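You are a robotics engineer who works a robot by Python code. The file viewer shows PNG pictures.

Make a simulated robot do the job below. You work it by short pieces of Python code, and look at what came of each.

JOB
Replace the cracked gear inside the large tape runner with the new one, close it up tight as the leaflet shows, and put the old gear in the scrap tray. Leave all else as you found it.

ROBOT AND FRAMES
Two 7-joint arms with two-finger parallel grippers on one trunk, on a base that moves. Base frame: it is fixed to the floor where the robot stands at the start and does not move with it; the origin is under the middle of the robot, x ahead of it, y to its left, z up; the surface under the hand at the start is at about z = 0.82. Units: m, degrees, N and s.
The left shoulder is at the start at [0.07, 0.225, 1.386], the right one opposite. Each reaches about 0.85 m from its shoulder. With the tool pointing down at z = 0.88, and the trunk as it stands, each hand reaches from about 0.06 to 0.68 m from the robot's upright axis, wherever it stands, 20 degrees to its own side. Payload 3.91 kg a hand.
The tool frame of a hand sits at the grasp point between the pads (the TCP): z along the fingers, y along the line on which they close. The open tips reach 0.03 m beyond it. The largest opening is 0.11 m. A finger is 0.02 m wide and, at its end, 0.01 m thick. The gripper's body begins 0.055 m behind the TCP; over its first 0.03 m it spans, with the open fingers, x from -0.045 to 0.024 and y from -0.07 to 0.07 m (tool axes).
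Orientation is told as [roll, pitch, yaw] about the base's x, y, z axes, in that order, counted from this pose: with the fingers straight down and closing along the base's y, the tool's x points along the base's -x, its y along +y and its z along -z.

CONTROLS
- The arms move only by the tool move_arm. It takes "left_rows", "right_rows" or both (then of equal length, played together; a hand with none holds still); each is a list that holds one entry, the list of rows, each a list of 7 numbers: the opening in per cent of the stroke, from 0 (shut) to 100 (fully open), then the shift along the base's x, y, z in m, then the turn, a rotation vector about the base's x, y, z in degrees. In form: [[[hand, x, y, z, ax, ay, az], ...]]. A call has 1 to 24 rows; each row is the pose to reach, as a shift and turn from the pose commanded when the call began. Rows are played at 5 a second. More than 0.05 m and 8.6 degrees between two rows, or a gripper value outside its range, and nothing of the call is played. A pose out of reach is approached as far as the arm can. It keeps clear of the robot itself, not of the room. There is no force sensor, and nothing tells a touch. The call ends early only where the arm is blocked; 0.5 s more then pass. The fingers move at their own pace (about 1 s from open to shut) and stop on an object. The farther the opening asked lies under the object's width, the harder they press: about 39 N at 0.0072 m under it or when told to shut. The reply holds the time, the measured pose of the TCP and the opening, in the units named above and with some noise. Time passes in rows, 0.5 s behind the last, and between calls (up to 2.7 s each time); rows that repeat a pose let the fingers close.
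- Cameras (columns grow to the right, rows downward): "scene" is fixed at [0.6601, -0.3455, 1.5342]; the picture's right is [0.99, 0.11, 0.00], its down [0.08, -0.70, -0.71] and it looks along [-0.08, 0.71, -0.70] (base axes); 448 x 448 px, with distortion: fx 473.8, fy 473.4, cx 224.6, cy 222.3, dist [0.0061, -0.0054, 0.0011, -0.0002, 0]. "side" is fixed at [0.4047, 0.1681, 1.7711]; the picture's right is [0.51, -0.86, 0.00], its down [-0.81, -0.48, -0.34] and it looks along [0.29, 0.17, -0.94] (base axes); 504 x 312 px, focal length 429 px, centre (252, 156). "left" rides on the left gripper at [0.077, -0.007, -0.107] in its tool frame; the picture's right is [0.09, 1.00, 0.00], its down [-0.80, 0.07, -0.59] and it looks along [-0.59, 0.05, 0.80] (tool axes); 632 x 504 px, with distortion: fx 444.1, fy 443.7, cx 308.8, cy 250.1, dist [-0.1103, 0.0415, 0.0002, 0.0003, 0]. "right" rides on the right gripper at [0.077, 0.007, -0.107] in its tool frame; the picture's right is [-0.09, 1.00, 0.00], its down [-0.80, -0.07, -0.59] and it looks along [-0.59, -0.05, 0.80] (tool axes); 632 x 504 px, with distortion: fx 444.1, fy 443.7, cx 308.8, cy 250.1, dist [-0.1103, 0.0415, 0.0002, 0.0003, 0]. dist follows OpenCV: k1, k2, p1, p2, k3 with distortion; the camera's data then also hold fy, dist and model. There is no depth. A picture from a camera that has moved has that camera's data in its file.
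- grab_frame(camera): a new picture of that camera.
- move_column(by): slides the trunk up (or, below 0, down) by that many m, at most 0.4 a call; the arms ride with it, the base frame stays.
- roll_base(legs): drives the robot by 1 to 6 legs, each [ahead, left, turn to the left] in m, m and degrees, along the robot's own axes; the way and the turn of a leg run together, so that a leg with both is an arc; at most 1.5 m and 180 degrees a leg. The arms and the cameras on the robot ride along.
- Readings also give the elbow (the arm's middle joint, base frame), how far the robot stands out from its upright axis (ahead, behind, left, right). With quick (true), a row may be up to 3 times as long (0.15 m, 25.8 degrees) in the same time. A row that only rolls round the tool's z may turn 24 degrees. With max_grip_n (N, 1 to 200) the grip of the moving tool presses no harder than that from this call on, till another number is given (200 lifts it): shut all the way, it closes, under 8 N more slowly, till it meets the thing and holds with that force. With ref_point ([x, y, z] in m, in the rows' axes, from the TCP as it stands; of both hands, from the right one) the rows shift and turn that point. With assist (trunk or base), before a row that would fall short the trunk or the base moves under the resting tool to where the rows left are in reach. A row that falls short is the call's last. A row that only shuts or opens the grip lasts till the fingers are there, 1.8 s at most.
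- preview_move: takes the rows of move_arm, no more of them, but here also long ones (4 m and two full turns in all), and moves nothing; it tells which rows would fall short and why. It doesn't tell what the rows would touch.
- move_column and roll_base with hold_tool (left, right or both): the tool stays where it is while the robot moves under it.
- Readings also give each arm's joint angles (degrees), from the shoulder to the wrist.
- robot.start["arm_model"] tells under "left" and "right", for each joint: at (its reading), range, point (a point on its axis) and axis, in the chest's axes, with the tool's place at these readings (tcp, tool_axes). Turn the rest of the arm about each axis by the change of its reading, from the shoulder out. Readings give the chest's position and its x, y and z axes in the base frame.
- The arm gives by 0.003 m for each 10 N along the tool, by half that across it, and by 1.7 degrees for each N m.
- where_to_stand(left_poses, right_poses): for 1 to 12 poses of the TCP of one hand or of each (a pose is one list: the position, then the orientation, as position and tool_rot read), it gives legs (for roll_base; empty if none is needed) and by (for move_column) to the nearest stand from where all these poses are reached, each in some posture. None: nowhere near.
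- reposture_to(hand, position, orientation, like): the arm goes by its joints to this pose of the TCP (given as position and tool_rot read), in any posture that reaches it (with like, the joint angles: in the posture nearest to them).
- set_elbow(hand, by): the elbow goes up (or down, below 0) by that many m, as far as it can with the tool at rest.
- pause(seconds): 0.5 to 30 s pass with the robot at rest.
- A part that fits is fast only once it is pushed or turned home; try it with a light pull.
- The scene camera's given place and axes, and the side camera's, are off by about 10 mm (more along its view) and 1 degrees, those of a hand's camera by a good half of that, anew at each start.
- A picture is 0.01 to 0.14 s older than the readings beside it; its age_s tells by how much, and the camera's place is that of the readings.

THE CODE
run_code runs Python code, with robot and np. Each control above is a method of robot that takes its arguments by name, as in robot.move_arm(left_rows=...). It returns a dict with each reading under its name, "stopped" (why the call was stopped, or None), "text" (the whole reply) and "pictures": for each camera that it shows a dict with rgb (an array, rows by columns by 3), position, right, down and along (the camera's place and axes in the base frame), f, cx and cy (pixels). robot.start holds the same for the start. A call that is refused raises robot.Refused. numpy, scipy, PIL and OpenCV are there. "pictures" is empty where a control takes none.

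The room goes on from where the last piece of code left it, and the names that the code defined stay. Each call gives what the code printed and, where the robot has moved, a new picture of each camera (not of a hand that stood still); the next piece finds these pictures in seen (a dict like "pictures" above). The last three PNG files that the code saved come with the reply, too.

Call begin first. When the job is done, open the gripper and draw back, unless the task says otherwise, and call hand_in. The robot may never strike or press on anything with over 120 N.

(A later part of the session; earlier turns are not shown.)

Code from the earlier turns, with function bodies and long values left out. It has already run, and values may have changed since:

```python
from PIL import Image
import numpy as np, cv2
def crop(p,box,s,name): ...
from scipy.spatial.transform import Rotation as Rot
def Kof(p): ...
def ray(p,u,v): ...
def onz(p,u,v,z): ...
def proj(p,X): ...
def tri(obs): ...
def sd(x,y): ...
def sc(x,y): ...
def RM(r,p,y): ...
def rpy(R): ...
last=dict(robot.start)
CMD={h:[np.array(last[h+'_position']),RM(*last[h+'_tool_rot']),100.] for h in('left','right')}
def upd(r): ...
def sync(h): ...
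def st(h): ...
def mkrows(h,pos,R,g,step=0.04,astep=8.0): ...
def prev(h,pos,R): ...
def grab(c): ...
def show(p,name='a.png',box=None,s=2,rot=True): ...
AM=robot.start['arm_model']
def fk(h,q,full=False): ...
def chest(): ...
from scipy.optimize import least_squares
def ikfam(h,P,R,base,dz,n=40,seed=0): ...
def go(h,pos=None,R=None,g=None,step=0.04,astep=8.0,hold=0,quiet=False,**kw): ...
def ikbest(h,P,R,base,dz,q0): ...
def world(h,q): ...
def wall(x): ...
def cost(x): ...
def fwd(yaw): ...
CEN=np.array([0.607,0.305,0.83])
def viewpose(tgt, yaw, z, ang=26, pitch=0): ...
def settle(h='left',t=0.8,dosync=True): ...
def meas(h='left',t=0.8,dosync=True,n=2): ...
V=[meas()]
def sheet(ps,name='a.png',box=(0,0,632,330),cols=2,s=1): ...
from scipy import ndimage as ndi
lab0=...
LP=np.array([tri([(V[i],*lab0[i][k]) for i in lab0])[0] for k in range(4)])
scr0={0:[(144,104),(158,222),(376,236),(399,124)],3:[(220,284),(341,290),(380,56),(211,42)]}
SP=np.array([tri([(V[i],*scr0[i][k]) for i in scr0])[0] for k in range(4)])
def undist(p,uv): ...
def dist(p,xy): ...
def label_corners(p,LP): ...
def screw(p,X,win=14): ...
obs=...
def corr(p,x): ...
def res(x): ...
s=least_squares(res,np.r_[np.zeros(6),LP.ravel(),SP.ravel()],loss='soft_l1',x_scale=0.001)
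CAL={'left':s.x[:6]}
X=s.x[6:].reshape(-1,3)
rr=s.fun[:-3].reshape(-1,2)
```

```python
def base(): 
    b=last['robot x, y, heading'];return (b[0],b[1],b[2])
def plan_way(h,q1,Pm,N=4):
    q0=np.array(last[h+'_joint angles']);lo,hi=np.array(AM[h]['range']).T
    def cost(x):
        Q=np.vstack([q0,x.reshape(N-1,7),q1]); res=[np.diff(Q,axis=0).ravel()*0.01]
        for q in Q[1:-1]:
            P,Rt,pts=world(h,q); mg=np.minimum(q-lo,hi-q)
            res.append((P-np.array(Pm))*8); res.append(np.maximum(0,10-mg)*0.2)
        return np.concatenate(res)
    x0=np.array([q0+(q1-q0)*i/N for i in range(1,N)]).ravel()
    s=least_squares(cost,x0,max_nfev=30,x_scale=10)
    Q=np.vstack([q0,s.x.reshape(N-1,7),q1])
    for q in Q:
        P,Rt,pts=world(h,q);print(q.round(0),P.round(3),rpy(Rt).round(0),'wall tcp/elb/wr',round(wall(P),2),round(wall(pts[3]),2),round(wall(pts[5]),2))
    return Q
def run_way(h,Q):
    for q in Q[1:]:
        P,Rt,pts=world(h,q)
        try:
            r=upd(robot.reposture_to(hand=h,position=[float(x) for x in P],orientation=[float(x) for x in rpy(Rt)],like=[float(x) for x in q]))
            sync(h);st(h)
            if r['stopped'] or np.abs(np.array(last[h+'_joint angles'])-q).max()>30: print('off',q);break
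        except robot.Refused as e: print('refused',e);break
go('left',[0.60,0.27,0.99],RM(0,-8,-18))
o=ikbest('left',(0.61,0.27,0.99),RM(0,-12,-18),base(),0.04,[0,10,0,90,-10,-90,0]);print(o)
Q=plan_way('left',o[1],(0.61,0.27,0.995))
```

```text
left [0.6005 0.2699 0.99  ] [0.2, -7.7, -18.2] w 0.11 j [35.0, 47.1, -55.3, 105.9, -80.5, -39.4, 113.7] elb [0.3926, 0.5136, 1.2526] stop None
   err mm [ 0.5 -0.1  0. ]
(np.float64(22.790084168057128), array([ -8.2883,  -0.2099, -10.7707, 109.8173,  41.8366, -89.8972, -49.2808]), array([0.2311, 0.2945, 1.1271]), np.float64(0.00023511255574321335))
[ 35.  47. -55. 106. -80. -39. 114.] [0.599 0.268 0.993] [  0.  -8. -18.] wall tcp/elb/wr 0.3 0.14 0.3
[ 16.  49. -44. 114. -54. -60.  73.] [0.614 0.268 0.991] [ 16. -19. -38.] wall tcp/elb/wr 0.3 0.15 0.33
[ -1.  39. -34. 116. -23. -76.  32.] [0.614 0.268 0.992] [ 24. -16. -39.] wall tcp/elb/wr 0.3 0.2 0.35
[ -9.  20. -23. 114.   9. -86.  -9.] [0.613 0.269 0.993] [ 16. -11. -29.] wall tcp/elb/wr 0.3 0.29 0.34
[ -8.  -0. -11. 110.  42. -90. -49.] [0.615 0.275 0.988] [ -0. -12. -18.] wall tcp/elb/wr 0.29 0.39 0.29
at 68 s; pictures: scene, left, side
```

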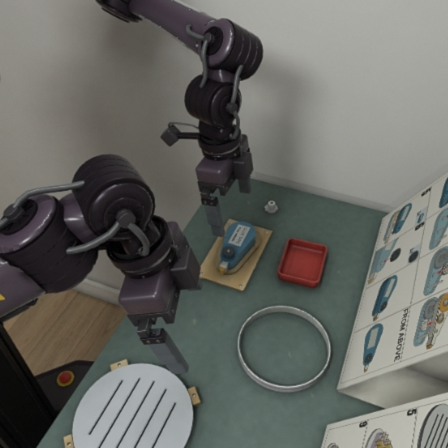

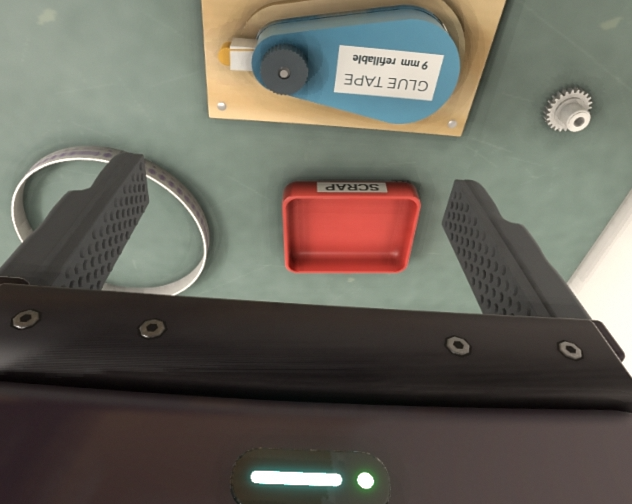

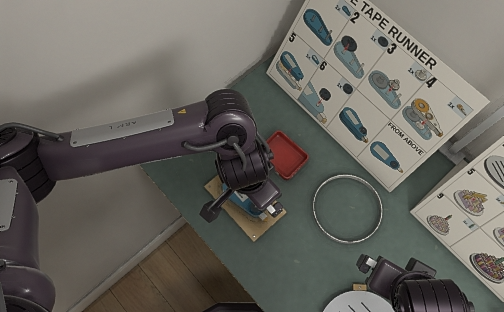

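```python
Q[-1]=ikbest('left',(0.61,0.27,0.99),RM(0,-12,-18),base(),0.04,[-8,12,-10,110,0,-90,-10])[1]
run_way('left',Q[:4])
go('left',[0.60,0.28,0.95],RM(0,0,-18)); p=meas()
def tool2w(p,x): return p['P']+np.atleast_2d(x)@p['R'].T
pc=corr(p,CAL['left'])
im=cv2.resize(p['rgb'][100:340,0:632],None,fx=2.4,fy=2.4,interpolation=cv2.INTER_CUBIC)
for q,col in [(p,(255,0,0)),(pc,(255,255,0))]:
    for u,v in proj(q,tool2w(p,[[sx*0.01,sy*0.055,0.03] for sx in(-1,1) for sy in (-1,1)])):
        cv2.circle(im,(int((u+.5)*2.4),int((v-100+.5)*2.4)),3,col,-1)
Image.fromarray(im).save('a.png')
```

```text
left [0.6145 0.2681 0.991 ] [15.9, -19.3, -37.5] w 0.11 j [14.9, 48.1, -43.1, 114.3, -55.0, -60.5, 73.1] elb [0.3252, 0.5193, 1.225] stop None
left [0.6143 0.2686 0.9913] [24.2, -15.5, -39.4] w 0.11 j [-1.3, 38.4, -33.5, 116.4, -21.4, -77.1, 29.9] elb [0.2698, 0.4809, 1.1813] stop None
left [0.6107 0.269  0.9923] [15.5, -11.6, -29.4] w 0.11 j [-9.4, 20.2, -20.7, 114.8, -2.4, -85.8, 0.8] elb [0.2282, 0.401, 1.1412] stop None
left [0.601  0.2797 0.9517] [0.0, 0.3, -17.6] w 0.11 j [-6.2, 3.7, -10.8, 102.6, 21.1, -96.4, -27.6] elb [0.2457, 0.3233, 1.1234] stop None
   err mm [ 1.  -0.3  1.7]
at 75 s; pictures: scene, left, side, a.png
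```

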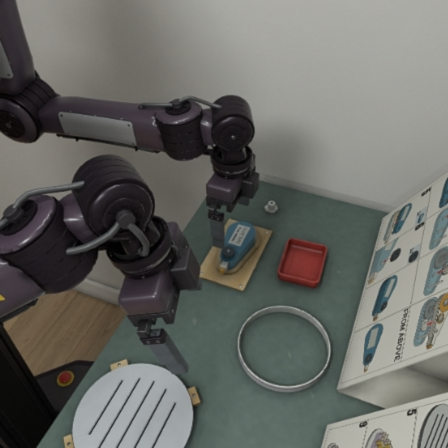

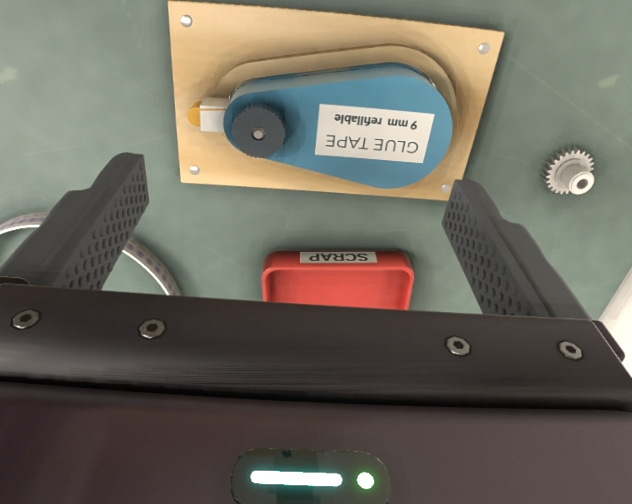

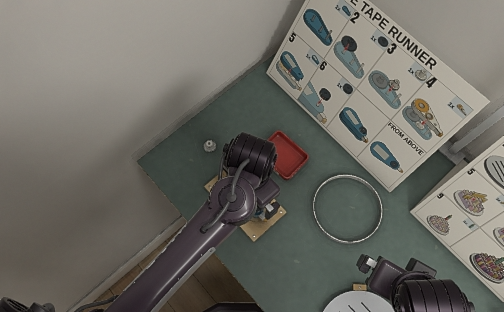

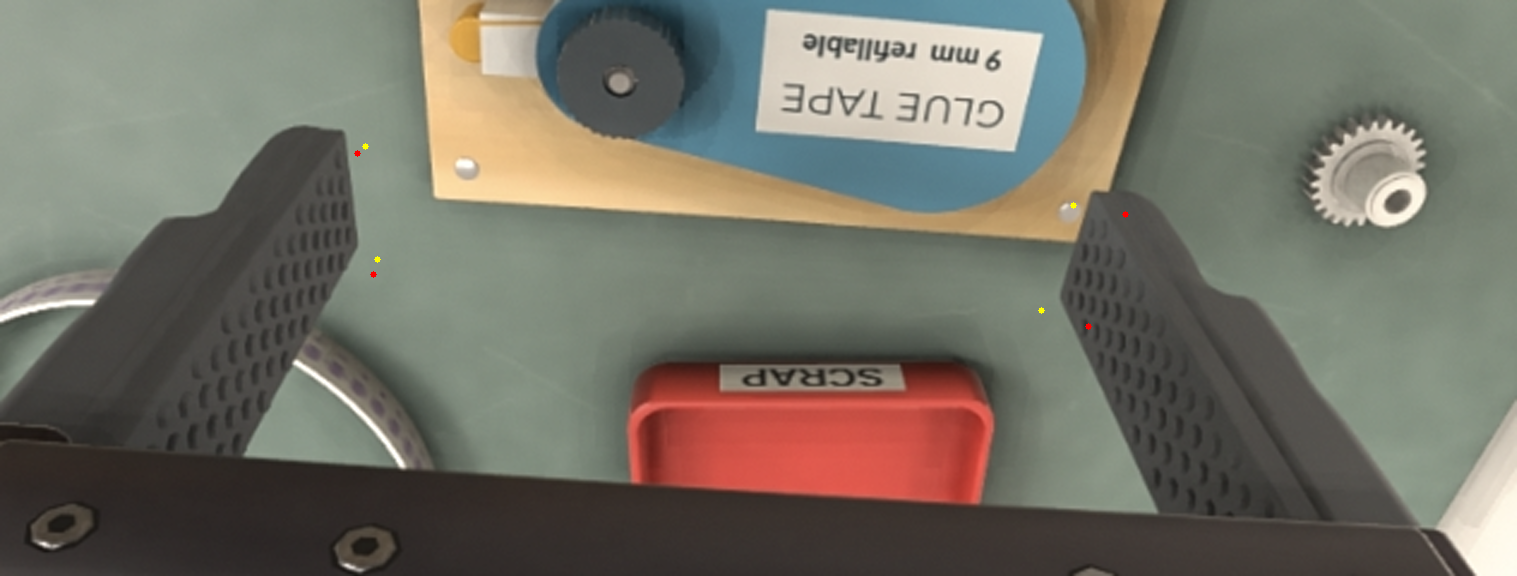

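```python
V.append(p)
i=len(V)-1;c=label_corners(p,X[:4]);obs+=[(i,k,*c[k],1.0) for k in range(4)]
ss=[screw(p,X[4+k]) for k in range(4)];obs+=[(i,4+k,*ss[k],0.6) for k in range(4) if ss[k]]
tips=np.array([(345,131),(1092,192),(357,244),(1061,297)])/2.4-.5+[0,100]
def fit(use,ftip=1.0,freef=False,noise=False):
    ob=[o for o in obs if o[0] in use]
    def res(x):
        X=x[9:33].reshape(-1,3);cs={}
        for j,i in enumerate(use):
            q=corr(V[i],x[:6]);q['f']=q['f']*(1+x[6]);q['fy']=q['fy']*(1+x[6])
            if noise: q['position']=q['position']+x[33+3*j:36+3*j]
            cs[i]=q
        r=[]
        for i in use:
            oo=np.array([o for o in ob if o[0]==i]);r.append(((proj(cs[i],X[oo[:,1].astype(int)])-oo[:,2:4])*oo[:,4:5]*3).ravel())
        q=corr(V[-1],x[:6]);q['f']=q['f']*(1+x[6]);q['fy']=q['fy']*(1+x[6])
        hw=0.01+x[7];zt=0.03+x[8]
        T=tool2w(V[-1],[[hw,-.055,zt],[hw,.055,zt],[-hw,-.055,zt],[-hw,.055,zt]])
        r.append(((proj(q,T)-tips)*ftip).ravel())
        r.append([x[6]/(0.03 if freef else 1e-5),x[7]/0.001,x[8]/0.001]); r.append(x[:3]/0.02)
        if noise: r.append(x[33:]/0.0005)
        return np.concatenate(r)
    s=least_squares(res,np.r_[np.zeros(9),X.ravel(),np.zeros(3*len(use) if noise else 0)],x_scale=0.001)
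    n=2*len(ob)
    print('cam',(s.x[:3]*1000).round(1),np.degrees(s.x[3:6]).round(2),'f',s.x[6].round(4),'hw,zt',(s.x[7:9]*1000).round(1),'rms',(s.fun[:n].std()/3).round(2),'tip res',(s.fun[n:n+8]/max(ftip,1e-9)).round(1),'label z',s.x[9:21].reshape(4,3).mean(0).round(4),'screw z',s.x[21:33].reshape(4,3)[:,2].round(4))
    if noise: print((s.x[33:].reshape(-1,3)*1000).round(1).T)
    return s
up=[0,1,2,3,4,5,6,7,8,12];al=list(range(13))
s1=fit(up,2,False,True);s2=fit(al,2,False,True);s3=fit(al,2,True,True);s4=fit(al,0.001,True,True);s5=fit(up,2,True,True)
```

```text
cam [ 1.5  6.2 -3.4] [0.66 0.6  0.06] f 0.0 hw,zt [-0.7  0. ] rms 0.14 tip res [ 0.2  0.3  0.5 -0.   0.9  0.2 -0.1 -0. ] label z [0.6116 0.3137 0.857 ] screw z [0.8274 0.828  0.8272 0.8274]
[[-0.  -0.4 -0.6  0.2 -0.1  0.1 -0.3  0.9  0.2  0.1]
 [-0.6 -1.  -0.8  0.5  1.4 -0.4  1.1  0.3 -0.6  0. ]
 [-1.2  0.1 -0.  -0.1  0.3  0.8  0.3 -0.2  0.5 -0.4]]
cam [ 1.4  5.5 -2.3] [0.69 0.63 0.05] f 0.0 hw,zt [-0.7  1.3] rms 0.15 tip res [ 0.2  0.3  0.4  0.1  0.9  0.2 -0.1  0.1] label z [0.6115 0.3138 0.8555] screw z [0.826  0.826  0.8256 0.8258]
[[-0.2 -0.6 -0.8  0.1 -0.2 -0.2 -0.5  0.8  0.1  1.  -0.7  1.3 -0.1]
 [-0.6 -0.9 -0.6  0.7  1.6 -0.5  1.   0.2 -0.7  0.1 -0.2 -0.4  0. ]
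 [-1.2 -0.   0.  -0.   0.4  0.9  0.4 -0.   0.6  0.1 -0.6 -0.2 -0.4]]
cam [ 1.5  5.5 -4.2] [0.72 0.61 0.05] f 0.0119 hw,zt [-0.6  1.4] rms 0.15 tip res [ 0.2  0.3  0.4  0.1  0.8  0.2 -0.   0.1] label z [0.6115 0.3138 0.8555] screw z [0.8259 0.8261 0.8257 0.8258]
[[-0.4 -0.5 -0.8  0.  -0.2 -0.2 -0.4  0.9  0.1  0.9 -0.7  1.4 -0.2]
 [-0.5 -0.9 -0.6  0.7  1.5 -0.5  1.1  0.3 -0.6  0.1 -0.2 -0.4  0.1]
 [-1.  -0.1  0.  -0.   0.1  0.9  0.5  0.   0.6  0.1 -0.6 -0.3 -0.4]]
cam [ 0.7  5.1 -8. ] [ 0.64  0.8  -0.02] f 0.0068 hw,zt [-0.  0.] rms 0.13 tip res [ 4.2  3.4 -1.6  3.1  4.7  5.3 -2.7  4.9] label z [0.6115 0.3139 0.8546] screw z [0.8244 0.8245 0.8241 0.8242]
[[-0.4 -0.1 -0.4  0.2  0.  -0.2 -0.9  0.4 -0.4  0.5 -0.9  1.5  0.7]
 [-0.4 -0.7 -0.7  0.4  0.8 -0.1  1.1  0.  -0.3  0.2  0.2 -0.1 -0.6]
 [-0.6 -0.3  0.1  0.1 -0.2  0.9  0.4  0.   0.3  0.1 -0.6 -0.1 -0. ]]
cam [ 1.6  6.3 -6.3] [0.68 0.57 0.06] f 0.0186 hw,zt [-0.6  0. ] rms 0.14 tip res [ 0.2  0.3  0.4 -0.1  0.8  0.2  0.1 -0. ] label z [0.6116 0.3137 0.8572] screw z [0.8274 0.8283 0.8276 0.8277]
[[-0.3 -0.3 -0.6  0.2 -0.2  0.1 -0.2  1.   0.3 -0. ]
 [-0.6 -1.  -0.8  0.5  1.2 -0.4  1.1  0.3 -0.5  0.2]
 [-0.9 -0.1 -0.1 -0.1 -0.1  0.8  0.4 -0.1  0.5 -0.4]]
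at 75 s; pictures: none, as the robot has not moved
```

```python
CAL['left']=s2.x[:6].copy();X=s2.x[9:33].reshape(-1,3).copy()
VC=[]
for j,p in enumerate(V):
    q=corr(p,CAL['left']);q['position']=q['position']+s2.x[33+3*j:36+3*j];VC.append(q)
print(X)
d1=(X[2]-X[1]+X[3]-X[0])/2; d2=(X[6]-X[5]+X[7]-X[4])/2
print(np.degrees(np.arctan2(d1[1],d1[0])),np.degrees(np.arctan2(d2[1],d2[0])),np.linalg.norm(d1),np.linalg.norm(d2),np.linalg.norm(X[5]-X[4]))
def zoom(p,Xw,half=45,s=6):
    u,v=proj(p,Xw)[0];x0,y0=int(u-half),int(v-half)
    im=Image.fromarray(p['rgb']).crop((x0,y0,x0+2*half,y0+2*half)).resize((2*half*s,2*half*s),Image.BICUBIC)
    return np.array(im),x0,y0
def tiles(ims,name,cols=3):
    h,w=ims[0].shape[:2];out=np.zeros((h*((len(ims)+cols-1)//cols),w*cols,3),np.uint8)
    for i,im in enumerate(ims): out[(i//cols)*h:(i//cols+1)*h,(i%cols)*w:(i%cols+1)*w]=im
    Image.fromarray(out).save(name)
stud,e=tri([(VC[0],202,203),(VC[3],281,281),(VC[5],204,143),(VC[6],276,136),(VC[7],350,166),(VC[10],183,214),(VC[12],258.5,134)]);print(stud,e)
gear,e=tri([(VC[1],551,247),(VC[2],564,36),(VC[11],589,60),(VC[10],517,213),(VC[12],582,184)]);print(gear,e)
def ortho(p,cen,z,ang=0,half=(0.02,0.02),ppm=12):
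    # top view at height z; image right = direction ang, image up = ang+90
    W,H=int(half[0]*2000*ppm),int(half[1]*2000*ppm)
    a,b=np.meshgrid((np.arange(W)-W/2)/ppm/1000,-(np.arange(H)-H/2)/ppm/1000)
    Pw=np.array([cen[0],cen[1],z])+a.reshape(-1,1)*fwd(ang)+b.reshape(-1,1)*fwd(ang+90)
    D=Pw-p['position'];zc=D@p['along'];x=D@p['right']/zc;y=D@p['down']/zc;k=p.get('dist',np.zeros(5));r2=x*x+y*y;f=1+k[0]*r2+k[1]*r2*r2
    u=(x*f+2*k[2]*x*y+k[3]*(r2+2*x*x))*p['f']+p['cx'];v=(y*f+k[2]*(r2+2*y*y)+2*k[3]*x*y)*p.get('fy',p['f'])+p['cy']
    return cv2.remap(p['rgb'],u.reshape(H,W).astype(np.float32),v.reshape(H,W).astype(np.float32),cv2.INTER_CUBIC)
def grid(im,ppm,step=5,col=(255,255,0)):
    im=im.copy();H,W=im.shape[:2];o=im.copy()
    for k in range(-40,41):
        x=int(W/2+k*step*ppm);y=int(H/2+k*step*ppm);c=(255,0,0) if k==0 else col
        cv2.line(o,(x,0),(x,H),c,1);cv2.line(o,(0,y),(W,y),c,1)
    return cv2.addWeighted(im,.55,o,.45,0)
ANG=np.degrees(np.arctan2(d2[1],d2[0]))
tiles([grid(ortho(VC[i],stud,stud[2],ANG,ppm=10),10) for i in (8,7,5,2,9,10)],'a.png')
tiles([grid(ortho(VC[i],gear,gear[2],ANG,(0.025,0.025),ppm=8),8) for i in (1,2,11,10,12,9)],'b.png')
```

```text
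[[0.591  0.2912 0.8555]
 [0.6156 0.2836 0.8555]
 [0.632  0.3364 0.8555]
 [0.6074 0.344  0.8554]
 [0.5449 0.2352 0.826 ]
 [0.6219 0.2114 0.826 ]
 [0.6664 0.3545 0.8256]
 [0.5892 0.3783 0.8258]]
72.75770606647387 72.77464272287229 0.05531792063478917 0.14983289092393287 0.08063672361312227
[0.5952 0.2611 0.8662] [0.2, 0.3, 0.6, 0.5, 0.0, 0.4, 0.4]
[0.6736 0.4323 0.8379] [0.6, 0.1, 0.4, 0.7, 0.5]
at 75 s; pictures: a.png, b.png
```

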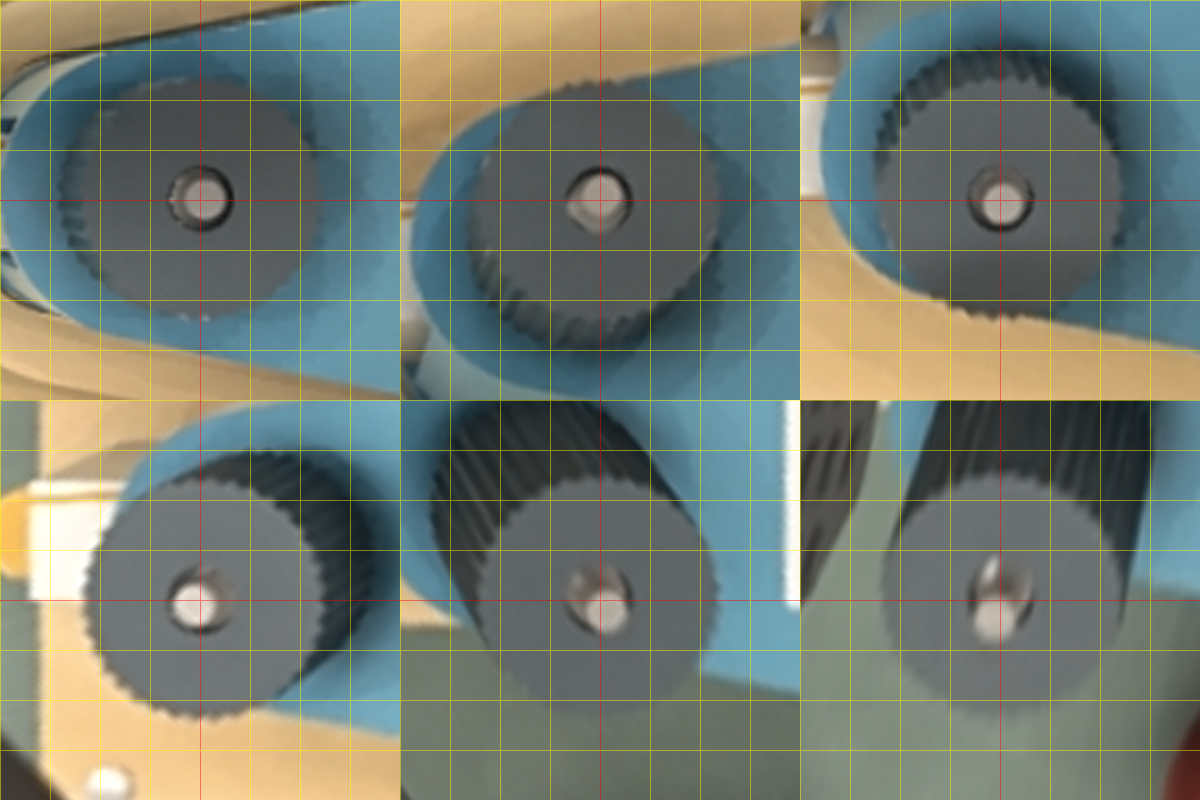

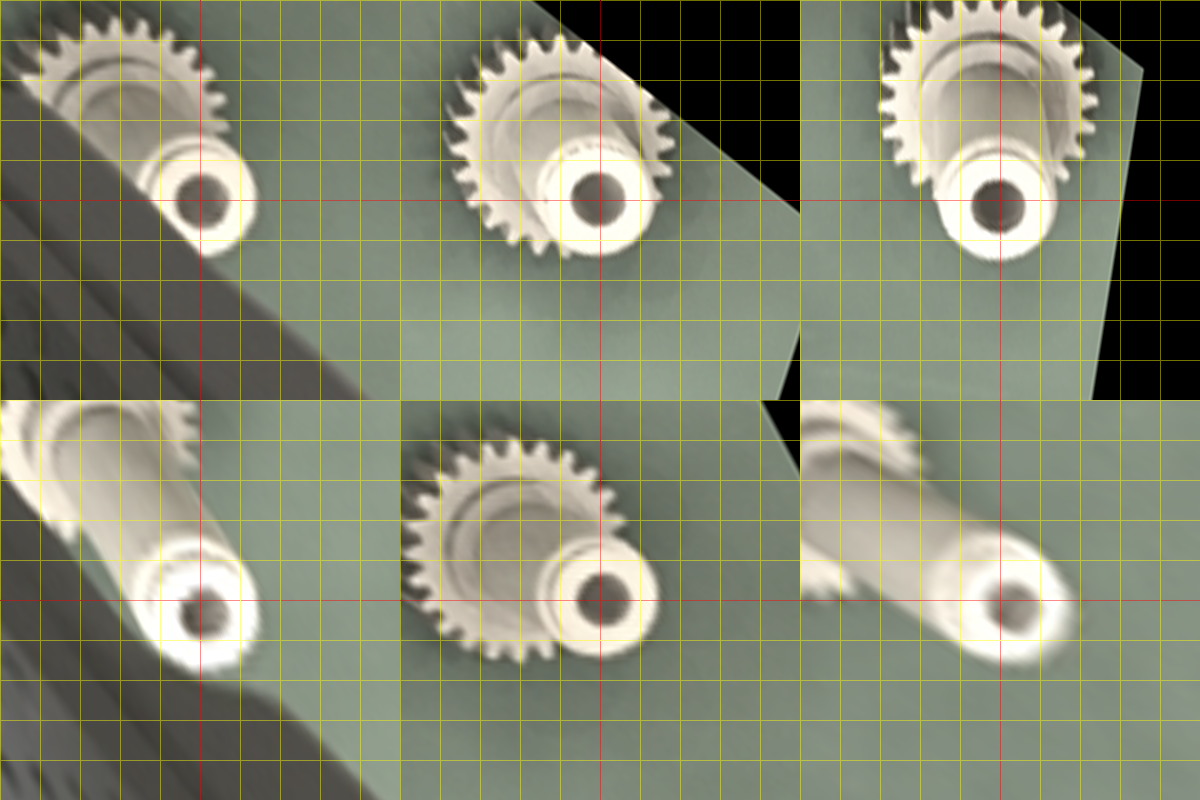

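```python
STUD=np.array([0.5952,0.2612,0.8672]); U=fwd(ANG); Vv=fwd(ANG+90)
def RW(u,v,z): return np.array([STUD[0],STUD[1],0])+U*u+Vv*v+[0,0,z]
def toR(P): d=np.array(P)-[STUD[0],STUD[1],0]; return np.array([d@U,d@Vv,d[2]])
print([ (toR(x)*1000).round(1) for x in X])
def screw2(q,Xs):
    u,v=proj(q,Xs)[0]
    if not(8<u<624 and 7<v<300) or (Xs-q['position'])@q['along']<0.03: return None
    im=ortho(q,Xs,Xs[2],0,(0.0052,0.0052),10).astype(float)
    s=(im[...,0]-im[...,2])/(im[...,0]+1); md=np.percentile(s,60)
    if md<0.22: return None
    lb,n=ndi.label(s<md*0.62); best=None
    for k in range(1,n+1):
        m=ndi.binary_fill_holes(lb==k)
        if m[0].any() or m[-1].any() or m[:,0].any() or m[:,-1].any() or not 900<m.sum()<3200: continue
        cy,cx=ndi.center_of_mass(m); best=proj(q,Xs+np.array([cx-52,52-cy,0])/10000)[0]
    return best
USE_LABEL=True
def loc(p,verbose=True,extra=[]):
    q=corr(p,CAL[p['h']]);ob=list(extra)
    for k in range(4):
        s=screw2(q,X[4+k])
        if s is not None: ob.append((X[4+k],s,1/0.3))
    ns=len(ob)
    if USE_LABEL:
        try:
            c=label_corners(q,X[:4])
            if c is not None and np.abs(c-proj(q,X[:4])).max()<10: ob+=[(X[k],c[k],1/0.2) for k in range(4)]
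        except Exception: pass
    def res(x):
        qq=dict(q);qq['position']=q['position']+x
        return np.concatenate([(proj(qq,Xk)[0]-uv)*w for Xk,uv,w in ob]+[x/0.0008])
    s=least_squares(res,np.zeros(3),x_scale=0.001)
    q['position']=q['position']+s.x;q['d']=s.x;q['T']=p['P']+s.x;q['n']=len(ob)
    if verbose: print('  loc n',ns,len(ob),'d',(s.x*1000).round(2),'rms',(s.fun[:-3].std() if ob else 0).__round__(2),'TCP uvz',(toR(q['T'])*1000).round(2),'rpy',rpy(p['R']).round(1),'w',p['w'])
    return q
for p in V: loc(p)
def roll(h,deg,dz=0,g=None,step=12,**kw):
    n=int(np.ceil(abs(deg)/step)); g=CMD[h][2] if g is None else g
    ax=-CMD[h][1][:,2]
    rows=[[float(g),0,0,dz*i/n]+list(map(float,ax*deg*i/n)) for i in range(1,n+1)]
    r=upd(robot.move_arm(**{h+'_rows':[rows]},**kw))
    CMD[h][0]=CMD[h][0]+[0,0,dz];CMD[h][1]=Rot.from_rotvec(ax*deg,degrees=True).as_matrix()@CMD[h][1];CMD[h][2]=g
    odd=[(k,v) for k,v in r.items() if k not in robot.start and 'joints allow' not in k]
    if odd or r['stopped']: print('NOTE',odd,r['stopped']); sync(h); raise RuntimeError('roll ended short')
    return r
go('left',RW(0,0,0.912),RM(0,0,-108),g=45); q=loc(meas())
for i in range(4):
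    roll('left',55); q=loc(meas(dosync=False)); print(last['left_joint angles'])
```

```text
[array([ 27.4,  12.9, 855.5]), array([ 27.4, -12.8, 855.5]), array([ 82.7, -12.8, 855.5]), array([ 82.7,  12.9, 855.4]), array([-39.8,  40.4, 826. ]), array([-39.7, -40.3, 826. ]), array([110.1, -40.3, 825.6]), array([110.1,  40.4, 825.8])]
  loc n 4 8 d [ 0.11 -0.68 -1.88] rms 0.71 TCP uvz [ 49.49  50.51 968.92] rpy [  0.1   0.  -17.7] w 0.11
  loc n 3 3 d [-0.63 -0.92  0.02] rms 0.16 TCP uvz [ 52.78  20.48 907.72] rpy [  0.1   0.1 -18.2] w 0.11
  loc n 3 7 d [-0.82 -0.59  0.15] rms 0.58 TCP uvz [ 70.55  16.98 931.25] rpy [ -0.3  -0.1 -63.1] w 0.11
  loc n 4 8 d [0.08 0.8  0.15] rms 0.48 TCP uvz [ 79.6   -4.83 938.95] rpy [   0.1    0.  -107.9] w 0.11
  loc n 1 5 d [-0.14  1.75  0.6 ] rms 0.59 TCP uvz [ 61.34  -5.54 902.8 ] rpy [   0.1    0.  -107.9] w 0.11
  loc n 3 7 d [-0.35 -0.55  1.24] rms 0.3 TCP uvz [ 30.49  25.73 930.44] rpy [-0.2  0.2 26.8] w 0.11
  loc n 4 8 d [-0.49  1.06  0.37] rms 0.63 TCP uvz [  6.79  10.37 930.17] rpy [ 0.2 -0.3 72. ] w 0.11
  loc n 3 7 d [ 0.79  0.28 -0.05] rms 0.95 TCP uvz [ 13.07 -20.96 929.25] rpy [  0.2   0.3 116.9] w 0.11
  loc n 2 6 d [-0.04 -0.96  1.  ] rms 0.71 TCP uvz [ 22.25  10.4  907.2 ] rpy [ 0.1 -0.2 72.2] w 0.11
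  loc n 2 6 d [ 1.29  0.25 -0.16] rms 0.49 TCP uvz [  0.68  55.71 919.84] rpy [ -0.5 -25.   27. ] w 0.11
  loc n 3 7 d [-0.88 -0.13 -0.51] rms 0.77 TCP uvz [ 52.75  71.19 908.29] rpy [  0.3 -29.8 -18.1] w 0.11
  loc n 2 6 d [ 1.54 -0.66 -0.54] rms 0.63 TCP uvz [ 94.93  38.71 919.76] rpy [ -0.2 -22.2 -63. ] w 0.11
  loc n 4 8 d [-0.01  0.02 -0.6 ] rms 0.4 TCP uvz [ 19.19   0.3  951.4 ] rpy [  0.3   0.4 -17.7] w 0.11
left [0.5952 0.2613 0.9089] [-0.1, -0.4, -108.4] w 0.0498 j [-7.2, 0.2, -2.5, 96.7, -21.4, -89.4, -84.5] elb [0.2409, 0.3051, 1.1271] stop None
   err mm [ 0.   0.1 -3.1]
  loc n 0 0 d [0. 0. 0.] rms 0 TCP uvz [ -0.18   0.26 909.  ] rpy [  -0.1   -0.4 -108.1] w 0.0498
  loc n 3 7 d [-1.12  1.89 -0.33] rms 0.69 TCP uvz [  2.07   1.39 908.57] rpy [ -0.6  -0.1 -52.9] w 0.0498
[-7.7, 0.6, -7.5, 97.2, 3.5, -89.7, -49.0]
  loc n 2 2 d [-0.51  0.38  0.83] rms 0.43 TCP uvz [  0.15   0.48 909.93] rpy [-0.4  0.5  2. ] w 0.0498
[-6.4, 0.8, -12.6, 95.9, 28.5, -89.7, -13.9]
  loc n 2 2 d [ 0.09  1.35 -0.07] rms 0.34 TCP uvz [  3.16  -0.9  910.93] rpy [ 0.1  0.7 56.8] w 0.0498
[-2.0, -0.3, -17.4, 91.6, 59.7, -89.7, 14.5]
  loc n 2 2 d [-0.72  0.18 -0.03] rms 1.24 TCP uvz [  1.13   2.04 909.67] rpy [  0.3   0.3 112. ] w 0.0498
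[-0.3, -1.7, -17.7, 89.3, 70.1, -88.6, 59.5]
at 87 s; pictures: scene, left, side
```

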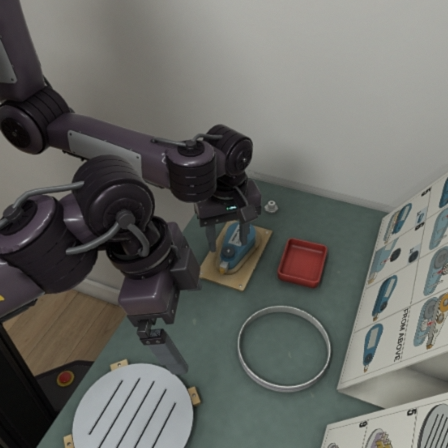

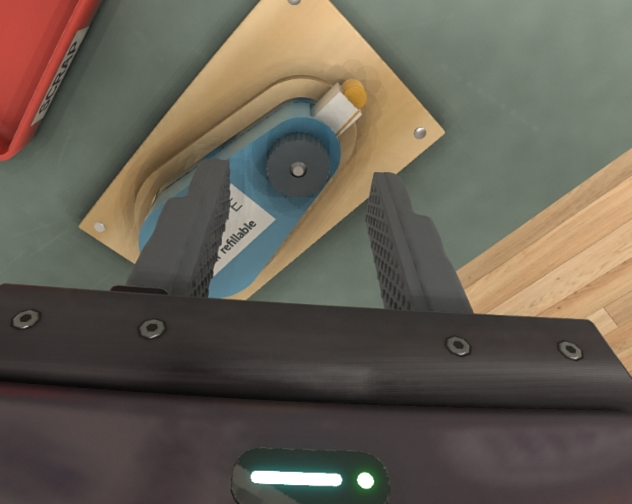

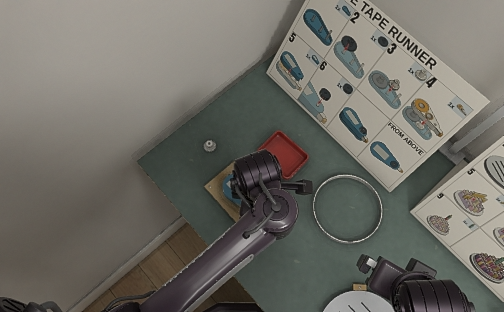

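```python
roll('left',-130); q=loc(meas(dosync=False))
for d in [(0,0,1),(0,0,1),(0,0,-1),(0,0,-1),(1,0,0),(1,0,0),(-1,0,0),(-1,0,0),(0,1,0),(0,1,0),(0,-1,0),(0,-1,0),(0,0,0)]:
    dd=(U*d[0]+Vv*d[1]+[0,0,d[2]])/1000
    go('left',CMD['left'][0]+dd,quiet=True); q2=loc(meas(dosync=False,t=0.5),verbose=False)
    print(d,'read',((toR(q2['P'])-toR(q['P']))*1000).round(1),'seen',((toR(q2['T'])-toR(q['T']))*1000).round(2),q2['n'],rpy(q2['R']).round(1));q=q2
print(toR(CMD['left'][0])*1000,toR(q['P'])*1000,toR(q['T'])*1000)
```

```text
loc n 3 3 d [1.29 1.03 0.59] rms 0.18 TCP uvz [  2.14  -0.06 909.99] rpy [ -0.3   0.6 -17.8] w 0.0498
(0, 0, 1) read [ 0.8 -1.6  3. ] seen [ 0.58 -0.72  2.75] 3 [ -0.3   0.6 -17.8]
(0, 0, 1) read [-0.1 -0.   0.4] seen [-0.06  0.01  0.4 ] 3 [ -0.3   0.6 -17.8]
(0, 0, -1) read [ 0.1  0.4 -1. ] seen [ 0.16  0.6  -0.73] 3 [ -0.3   0.6 -17.8]
(0, 0, -1) read [-1.4  0.7 -1.3] seen [-0.98  1.19 -1.11] 3 [ -0.3   0.6 -17.8]
(1, 0, 0) read [ 1.6 -0.3 -1.1] seen [ 0.22 -0.39 -0.68] 3 [ -0.3   0.6 -17.8]
(1, 0, 0) read [ 1.2 -0.8  0.6] seen [ 1.85 -0.92 -0.29] 3 [ -0.3   0.6 -17.8]
(-1, 0, 0) read [-1.  -0.9  0.1] seen [-1.65 -0.18 -0.19] 3 [ -0.3   0.6 -17.8]
(-1, 0, 0) read [-1.3  0.9  0.2] seen [-1.73  0.65  0.17] 3 [ -0.3   0.6 -17.8]
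(0, 1, 0) read [-0.1 -0.   0. ] seen [-0.06 -0.02 -0.04] 3 [ -0.3   0.6 -17.8]
(0, 1, 0) read [0.1 3.  0.8] seen [-0.24  2.54  0.82] 3 [ -0.3   0.6 -17.8]
(0, -1, 0) read [-0.6 -0.9 -1.2] seen [ 0.05  0.28 -1.09] 3 [ -0.3   0.6 -17.8]
(0, -1, 0) read [ 1.4 -3.3  0.6] seen [ 2.38 -3.25 -0.05] 1 [ -0.3   0.6 -17.8]
(0, 0, 0) read [0. 0. 0.] seen [-0.05 -0.07  0.02] 1 [ -0.3   0.6 -17.8]
[ -0.1844   0.2569 909.    ] [  1.4748  -2.0554 910.5   ] [  2.6075  -0.3315 909.9825]
at 103 s; pictures: scene, left, side
```

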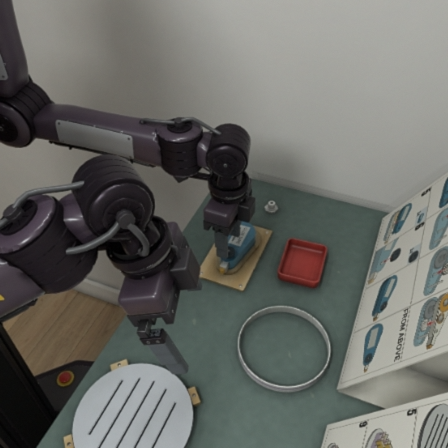

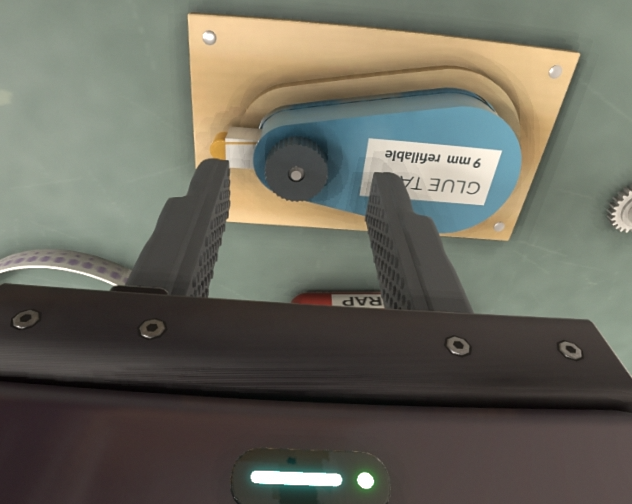

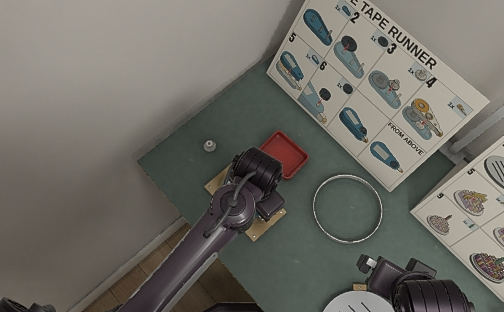

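```python
def servo(tgt,R=None,tol=0.0006,ztol=0.0009,n=6,gain=0.75,h='left',f=None,verbose=True):
    # bring the seen TCP (or f(q)) to tgt
    for i in range(n+1):
        q=loc(meas(h,t=0.5,dosync=False,n=1),verbose=False)
        e=np.array(tgt)-(q['T'] if f is None else f(q))
        if (np.hypot(e[0],e[1])<tol and abs(e[2])<ztol) or i==n: break
        go(h,CMD[h][0]+e*gain,R,quiet=True)
    if verbose: print('  servo it',i,'n',q['n'],'err uvz',(-np.array([e@U,e@Vv,e[2]])*1000).round(2),'TCP',(toR(q['T'])*1000).round(1),'cmd',(toR(CMD[h][0])*1000).round(1),rpy(q['R']).round(1),'w',q['w'])
    return q
go('left',RW(-0.001,0,0.905),RM(0,0,-80),g=40)
q=servo(RW(0,0,0.905))
go('left',CMD['left'][0]+[0,0,-0.013],step=0.005,quiet=True)
q=servo(RW(0,0,0.889))
show(q,'a.png',(130,40,480,310),3.5,rot=False)
```

```text
left [0.5972 0.2615 0.906 ] [0.1, 0.2, -79.8] w 0.0439 j [-7.0, 1.3, -3.6, 95.9, -22.2, -88.5, -54.0] elb [0.2407, 0.3134, 1.1255] stop None
   err mm [2.2961 1.2551 1.    ]
  servo it 5 n 2 err uvz [-0.12 -0.05  0.29] TCP [ -0.1  -0.  905.3] cmd [ -2.1   0.4 903.4] [  0.    0.2 -79.8] w 0.0439
  servo it 6 n 2 err uvz [ 0.31  1.11 -0.19] TCP [  0.3   1.1 888.8] cmd [ -1.3   0.6 886.2] [  0.    0.2 -79.8] w 0.0439
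at 118 s; pictures: scene, left, side, a.png
```

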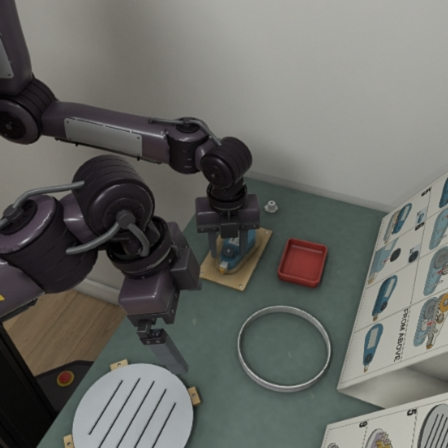

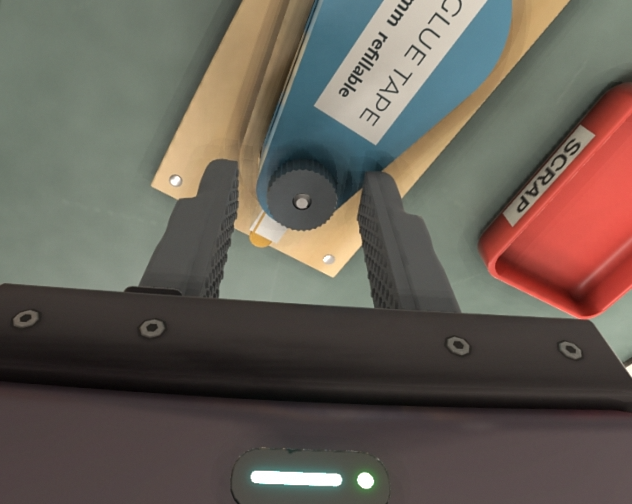

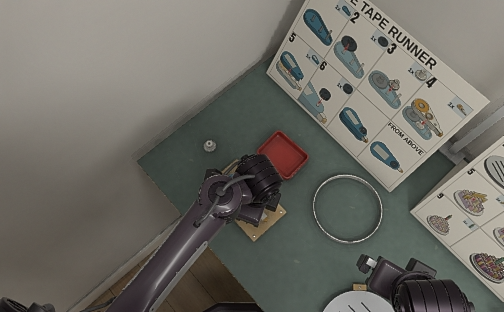

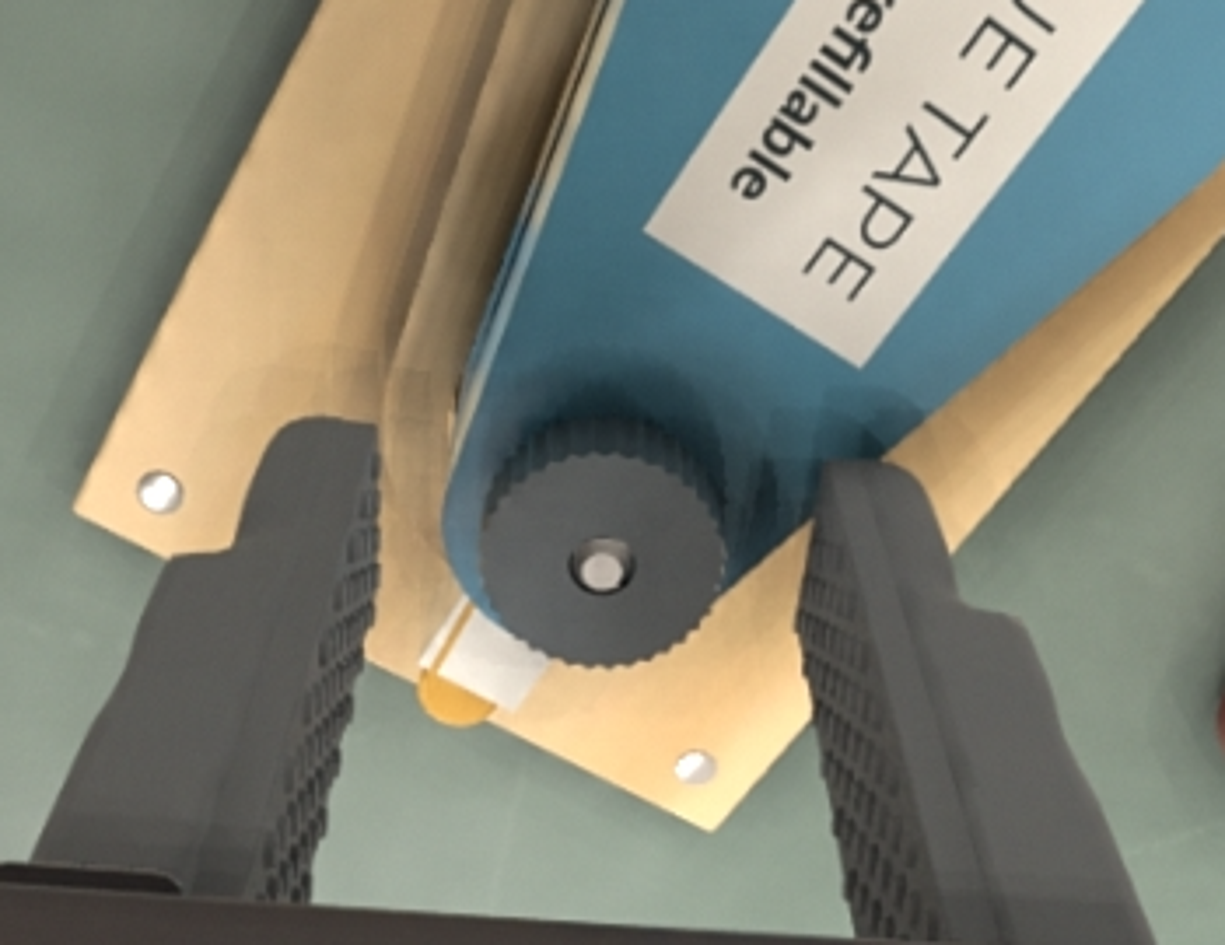

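```python
def grip(g,h='left',n=3,**kw):
    r=upd(robot.move_arm(**{h+'_rows':[[[float(g),0,0,0,0,0,0]]*n]},**kw));CMD[h][2]=g
    print('  grip',g,'w',r[h+'_grip_width'],r['stopped']);return r
grip(0,max_grip_n=30); qa=loc(meas(dosync=False))
roll('left',45,step=8); qb=loc(meas(dosync=False))
roll('left',45,step=8); qc=loc(meas(dosync=False))
sheet([q,qa,qb,qc],'a.png',(130,40,480,310),2,2)
```

```text
grip 0 w 0.0235 None
  loc n 1 1 d [ 0.99  0.19 -0.29] rms 0.11 TCP uvz [ -0.29  -1.12 887.91] rpy [ -0.3   0.2 -79.9] w 0.0235
  loc n 1 1 d [-0.1   1.57 -0.59] rms 0.21 TCP uvz [  0.71   0.32 887.51] rpy [ -0.1   0.2 -35.1] w 0.0235
  loc n 3 3 d [-0.21  0.26  0.67] rms 0.29 TCP uvz [ -0.73   0.21 888.97] rpy [-0.2  0.3  9.9] w 0.0235
at 125 s; pictures: scene, left, side, a.png
```

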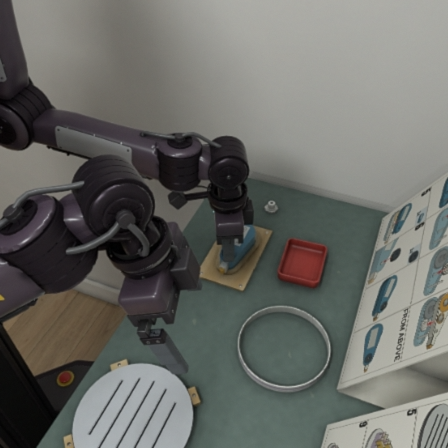

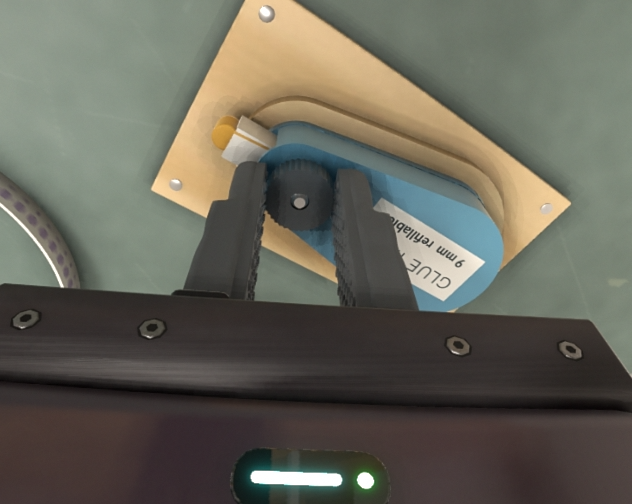

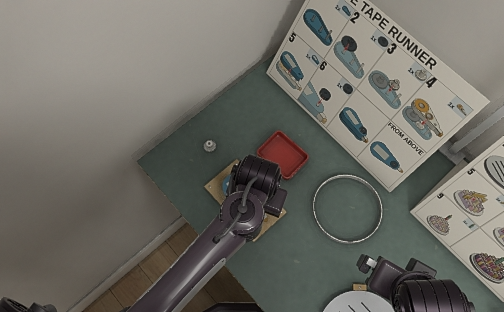

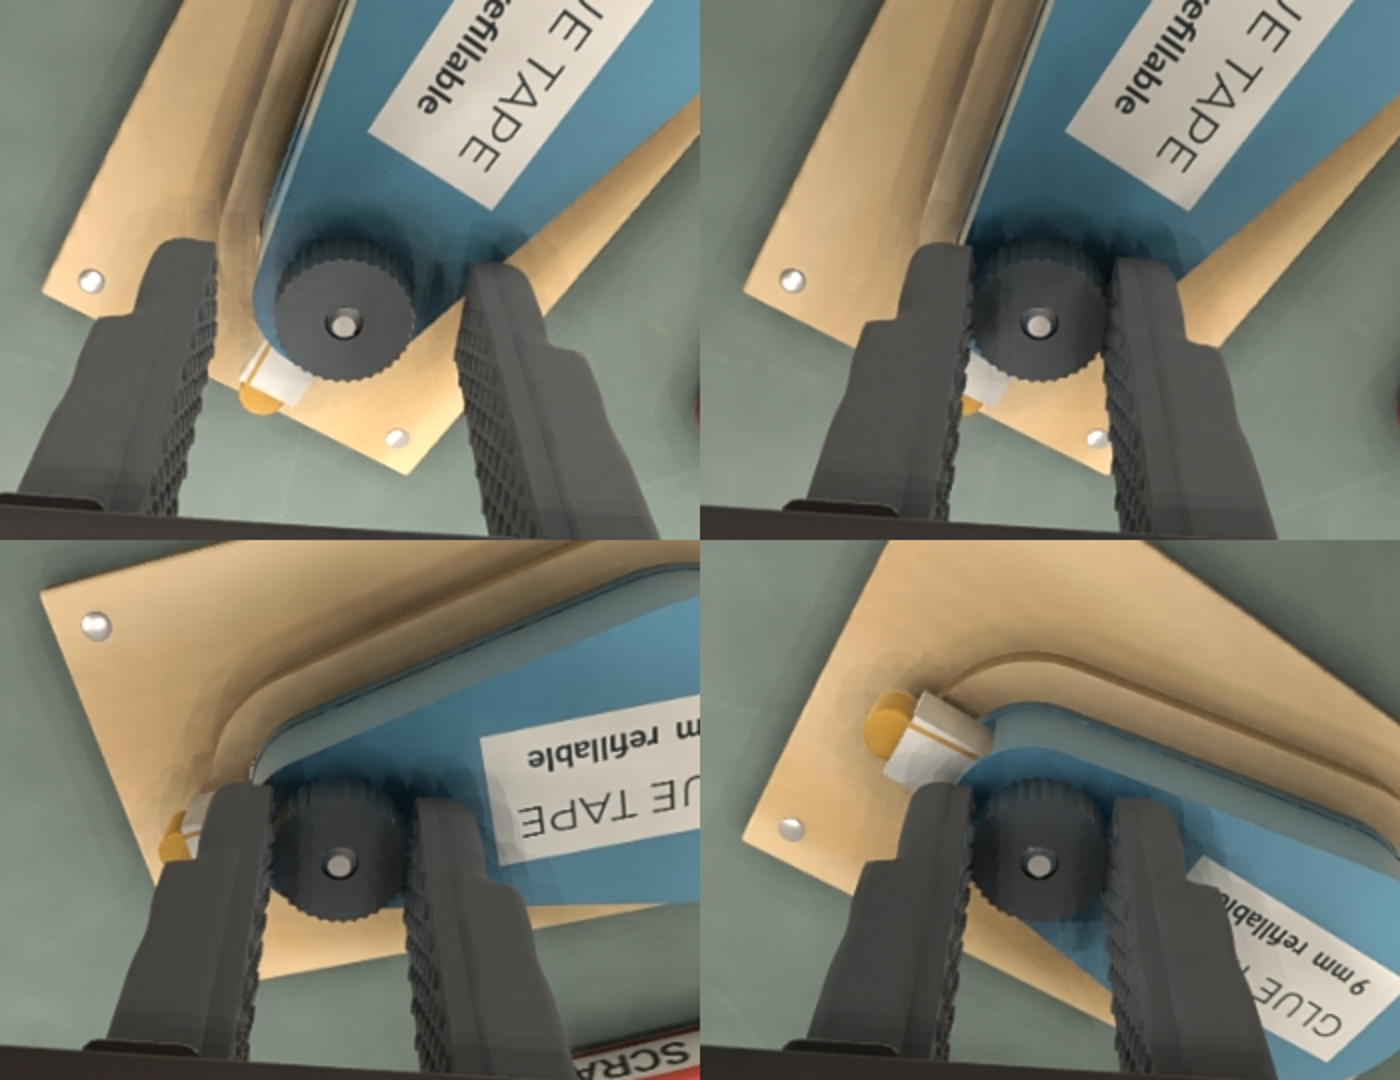

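```python
TURN=90
roll('left',55,dz=0.0003,step=10); qd=loc(meas(dosync=False))
roll('left',55,dz=0.0003,step=10); qe=loc(meas(dosync=False)); TURN+=110
print(last['left_joint angles'])
sheet([qa,qb,qc,qd,qe],'a.png',(260,155,340,240),3,6)
```

```text
loc n 2 2 d [-0.19  0.42  0.85] rms 0.81 TCP uvz [ -0.04   0.19 889.05] rpy [-0.2  0.3 64.9] w 0.0235
  loc n 2 2 d [-0.19  1.31  0.59] rms 1.26 TCP uvz [  0.21   0.05 889.09] rpy [  0.1   0.2 119.8] w 0.0235
[-0.8, -9.2, -10.0, 85.7, 67.2, -80.1, 62.9]
at 130 s; pictures: scene, left, side, a.png
```

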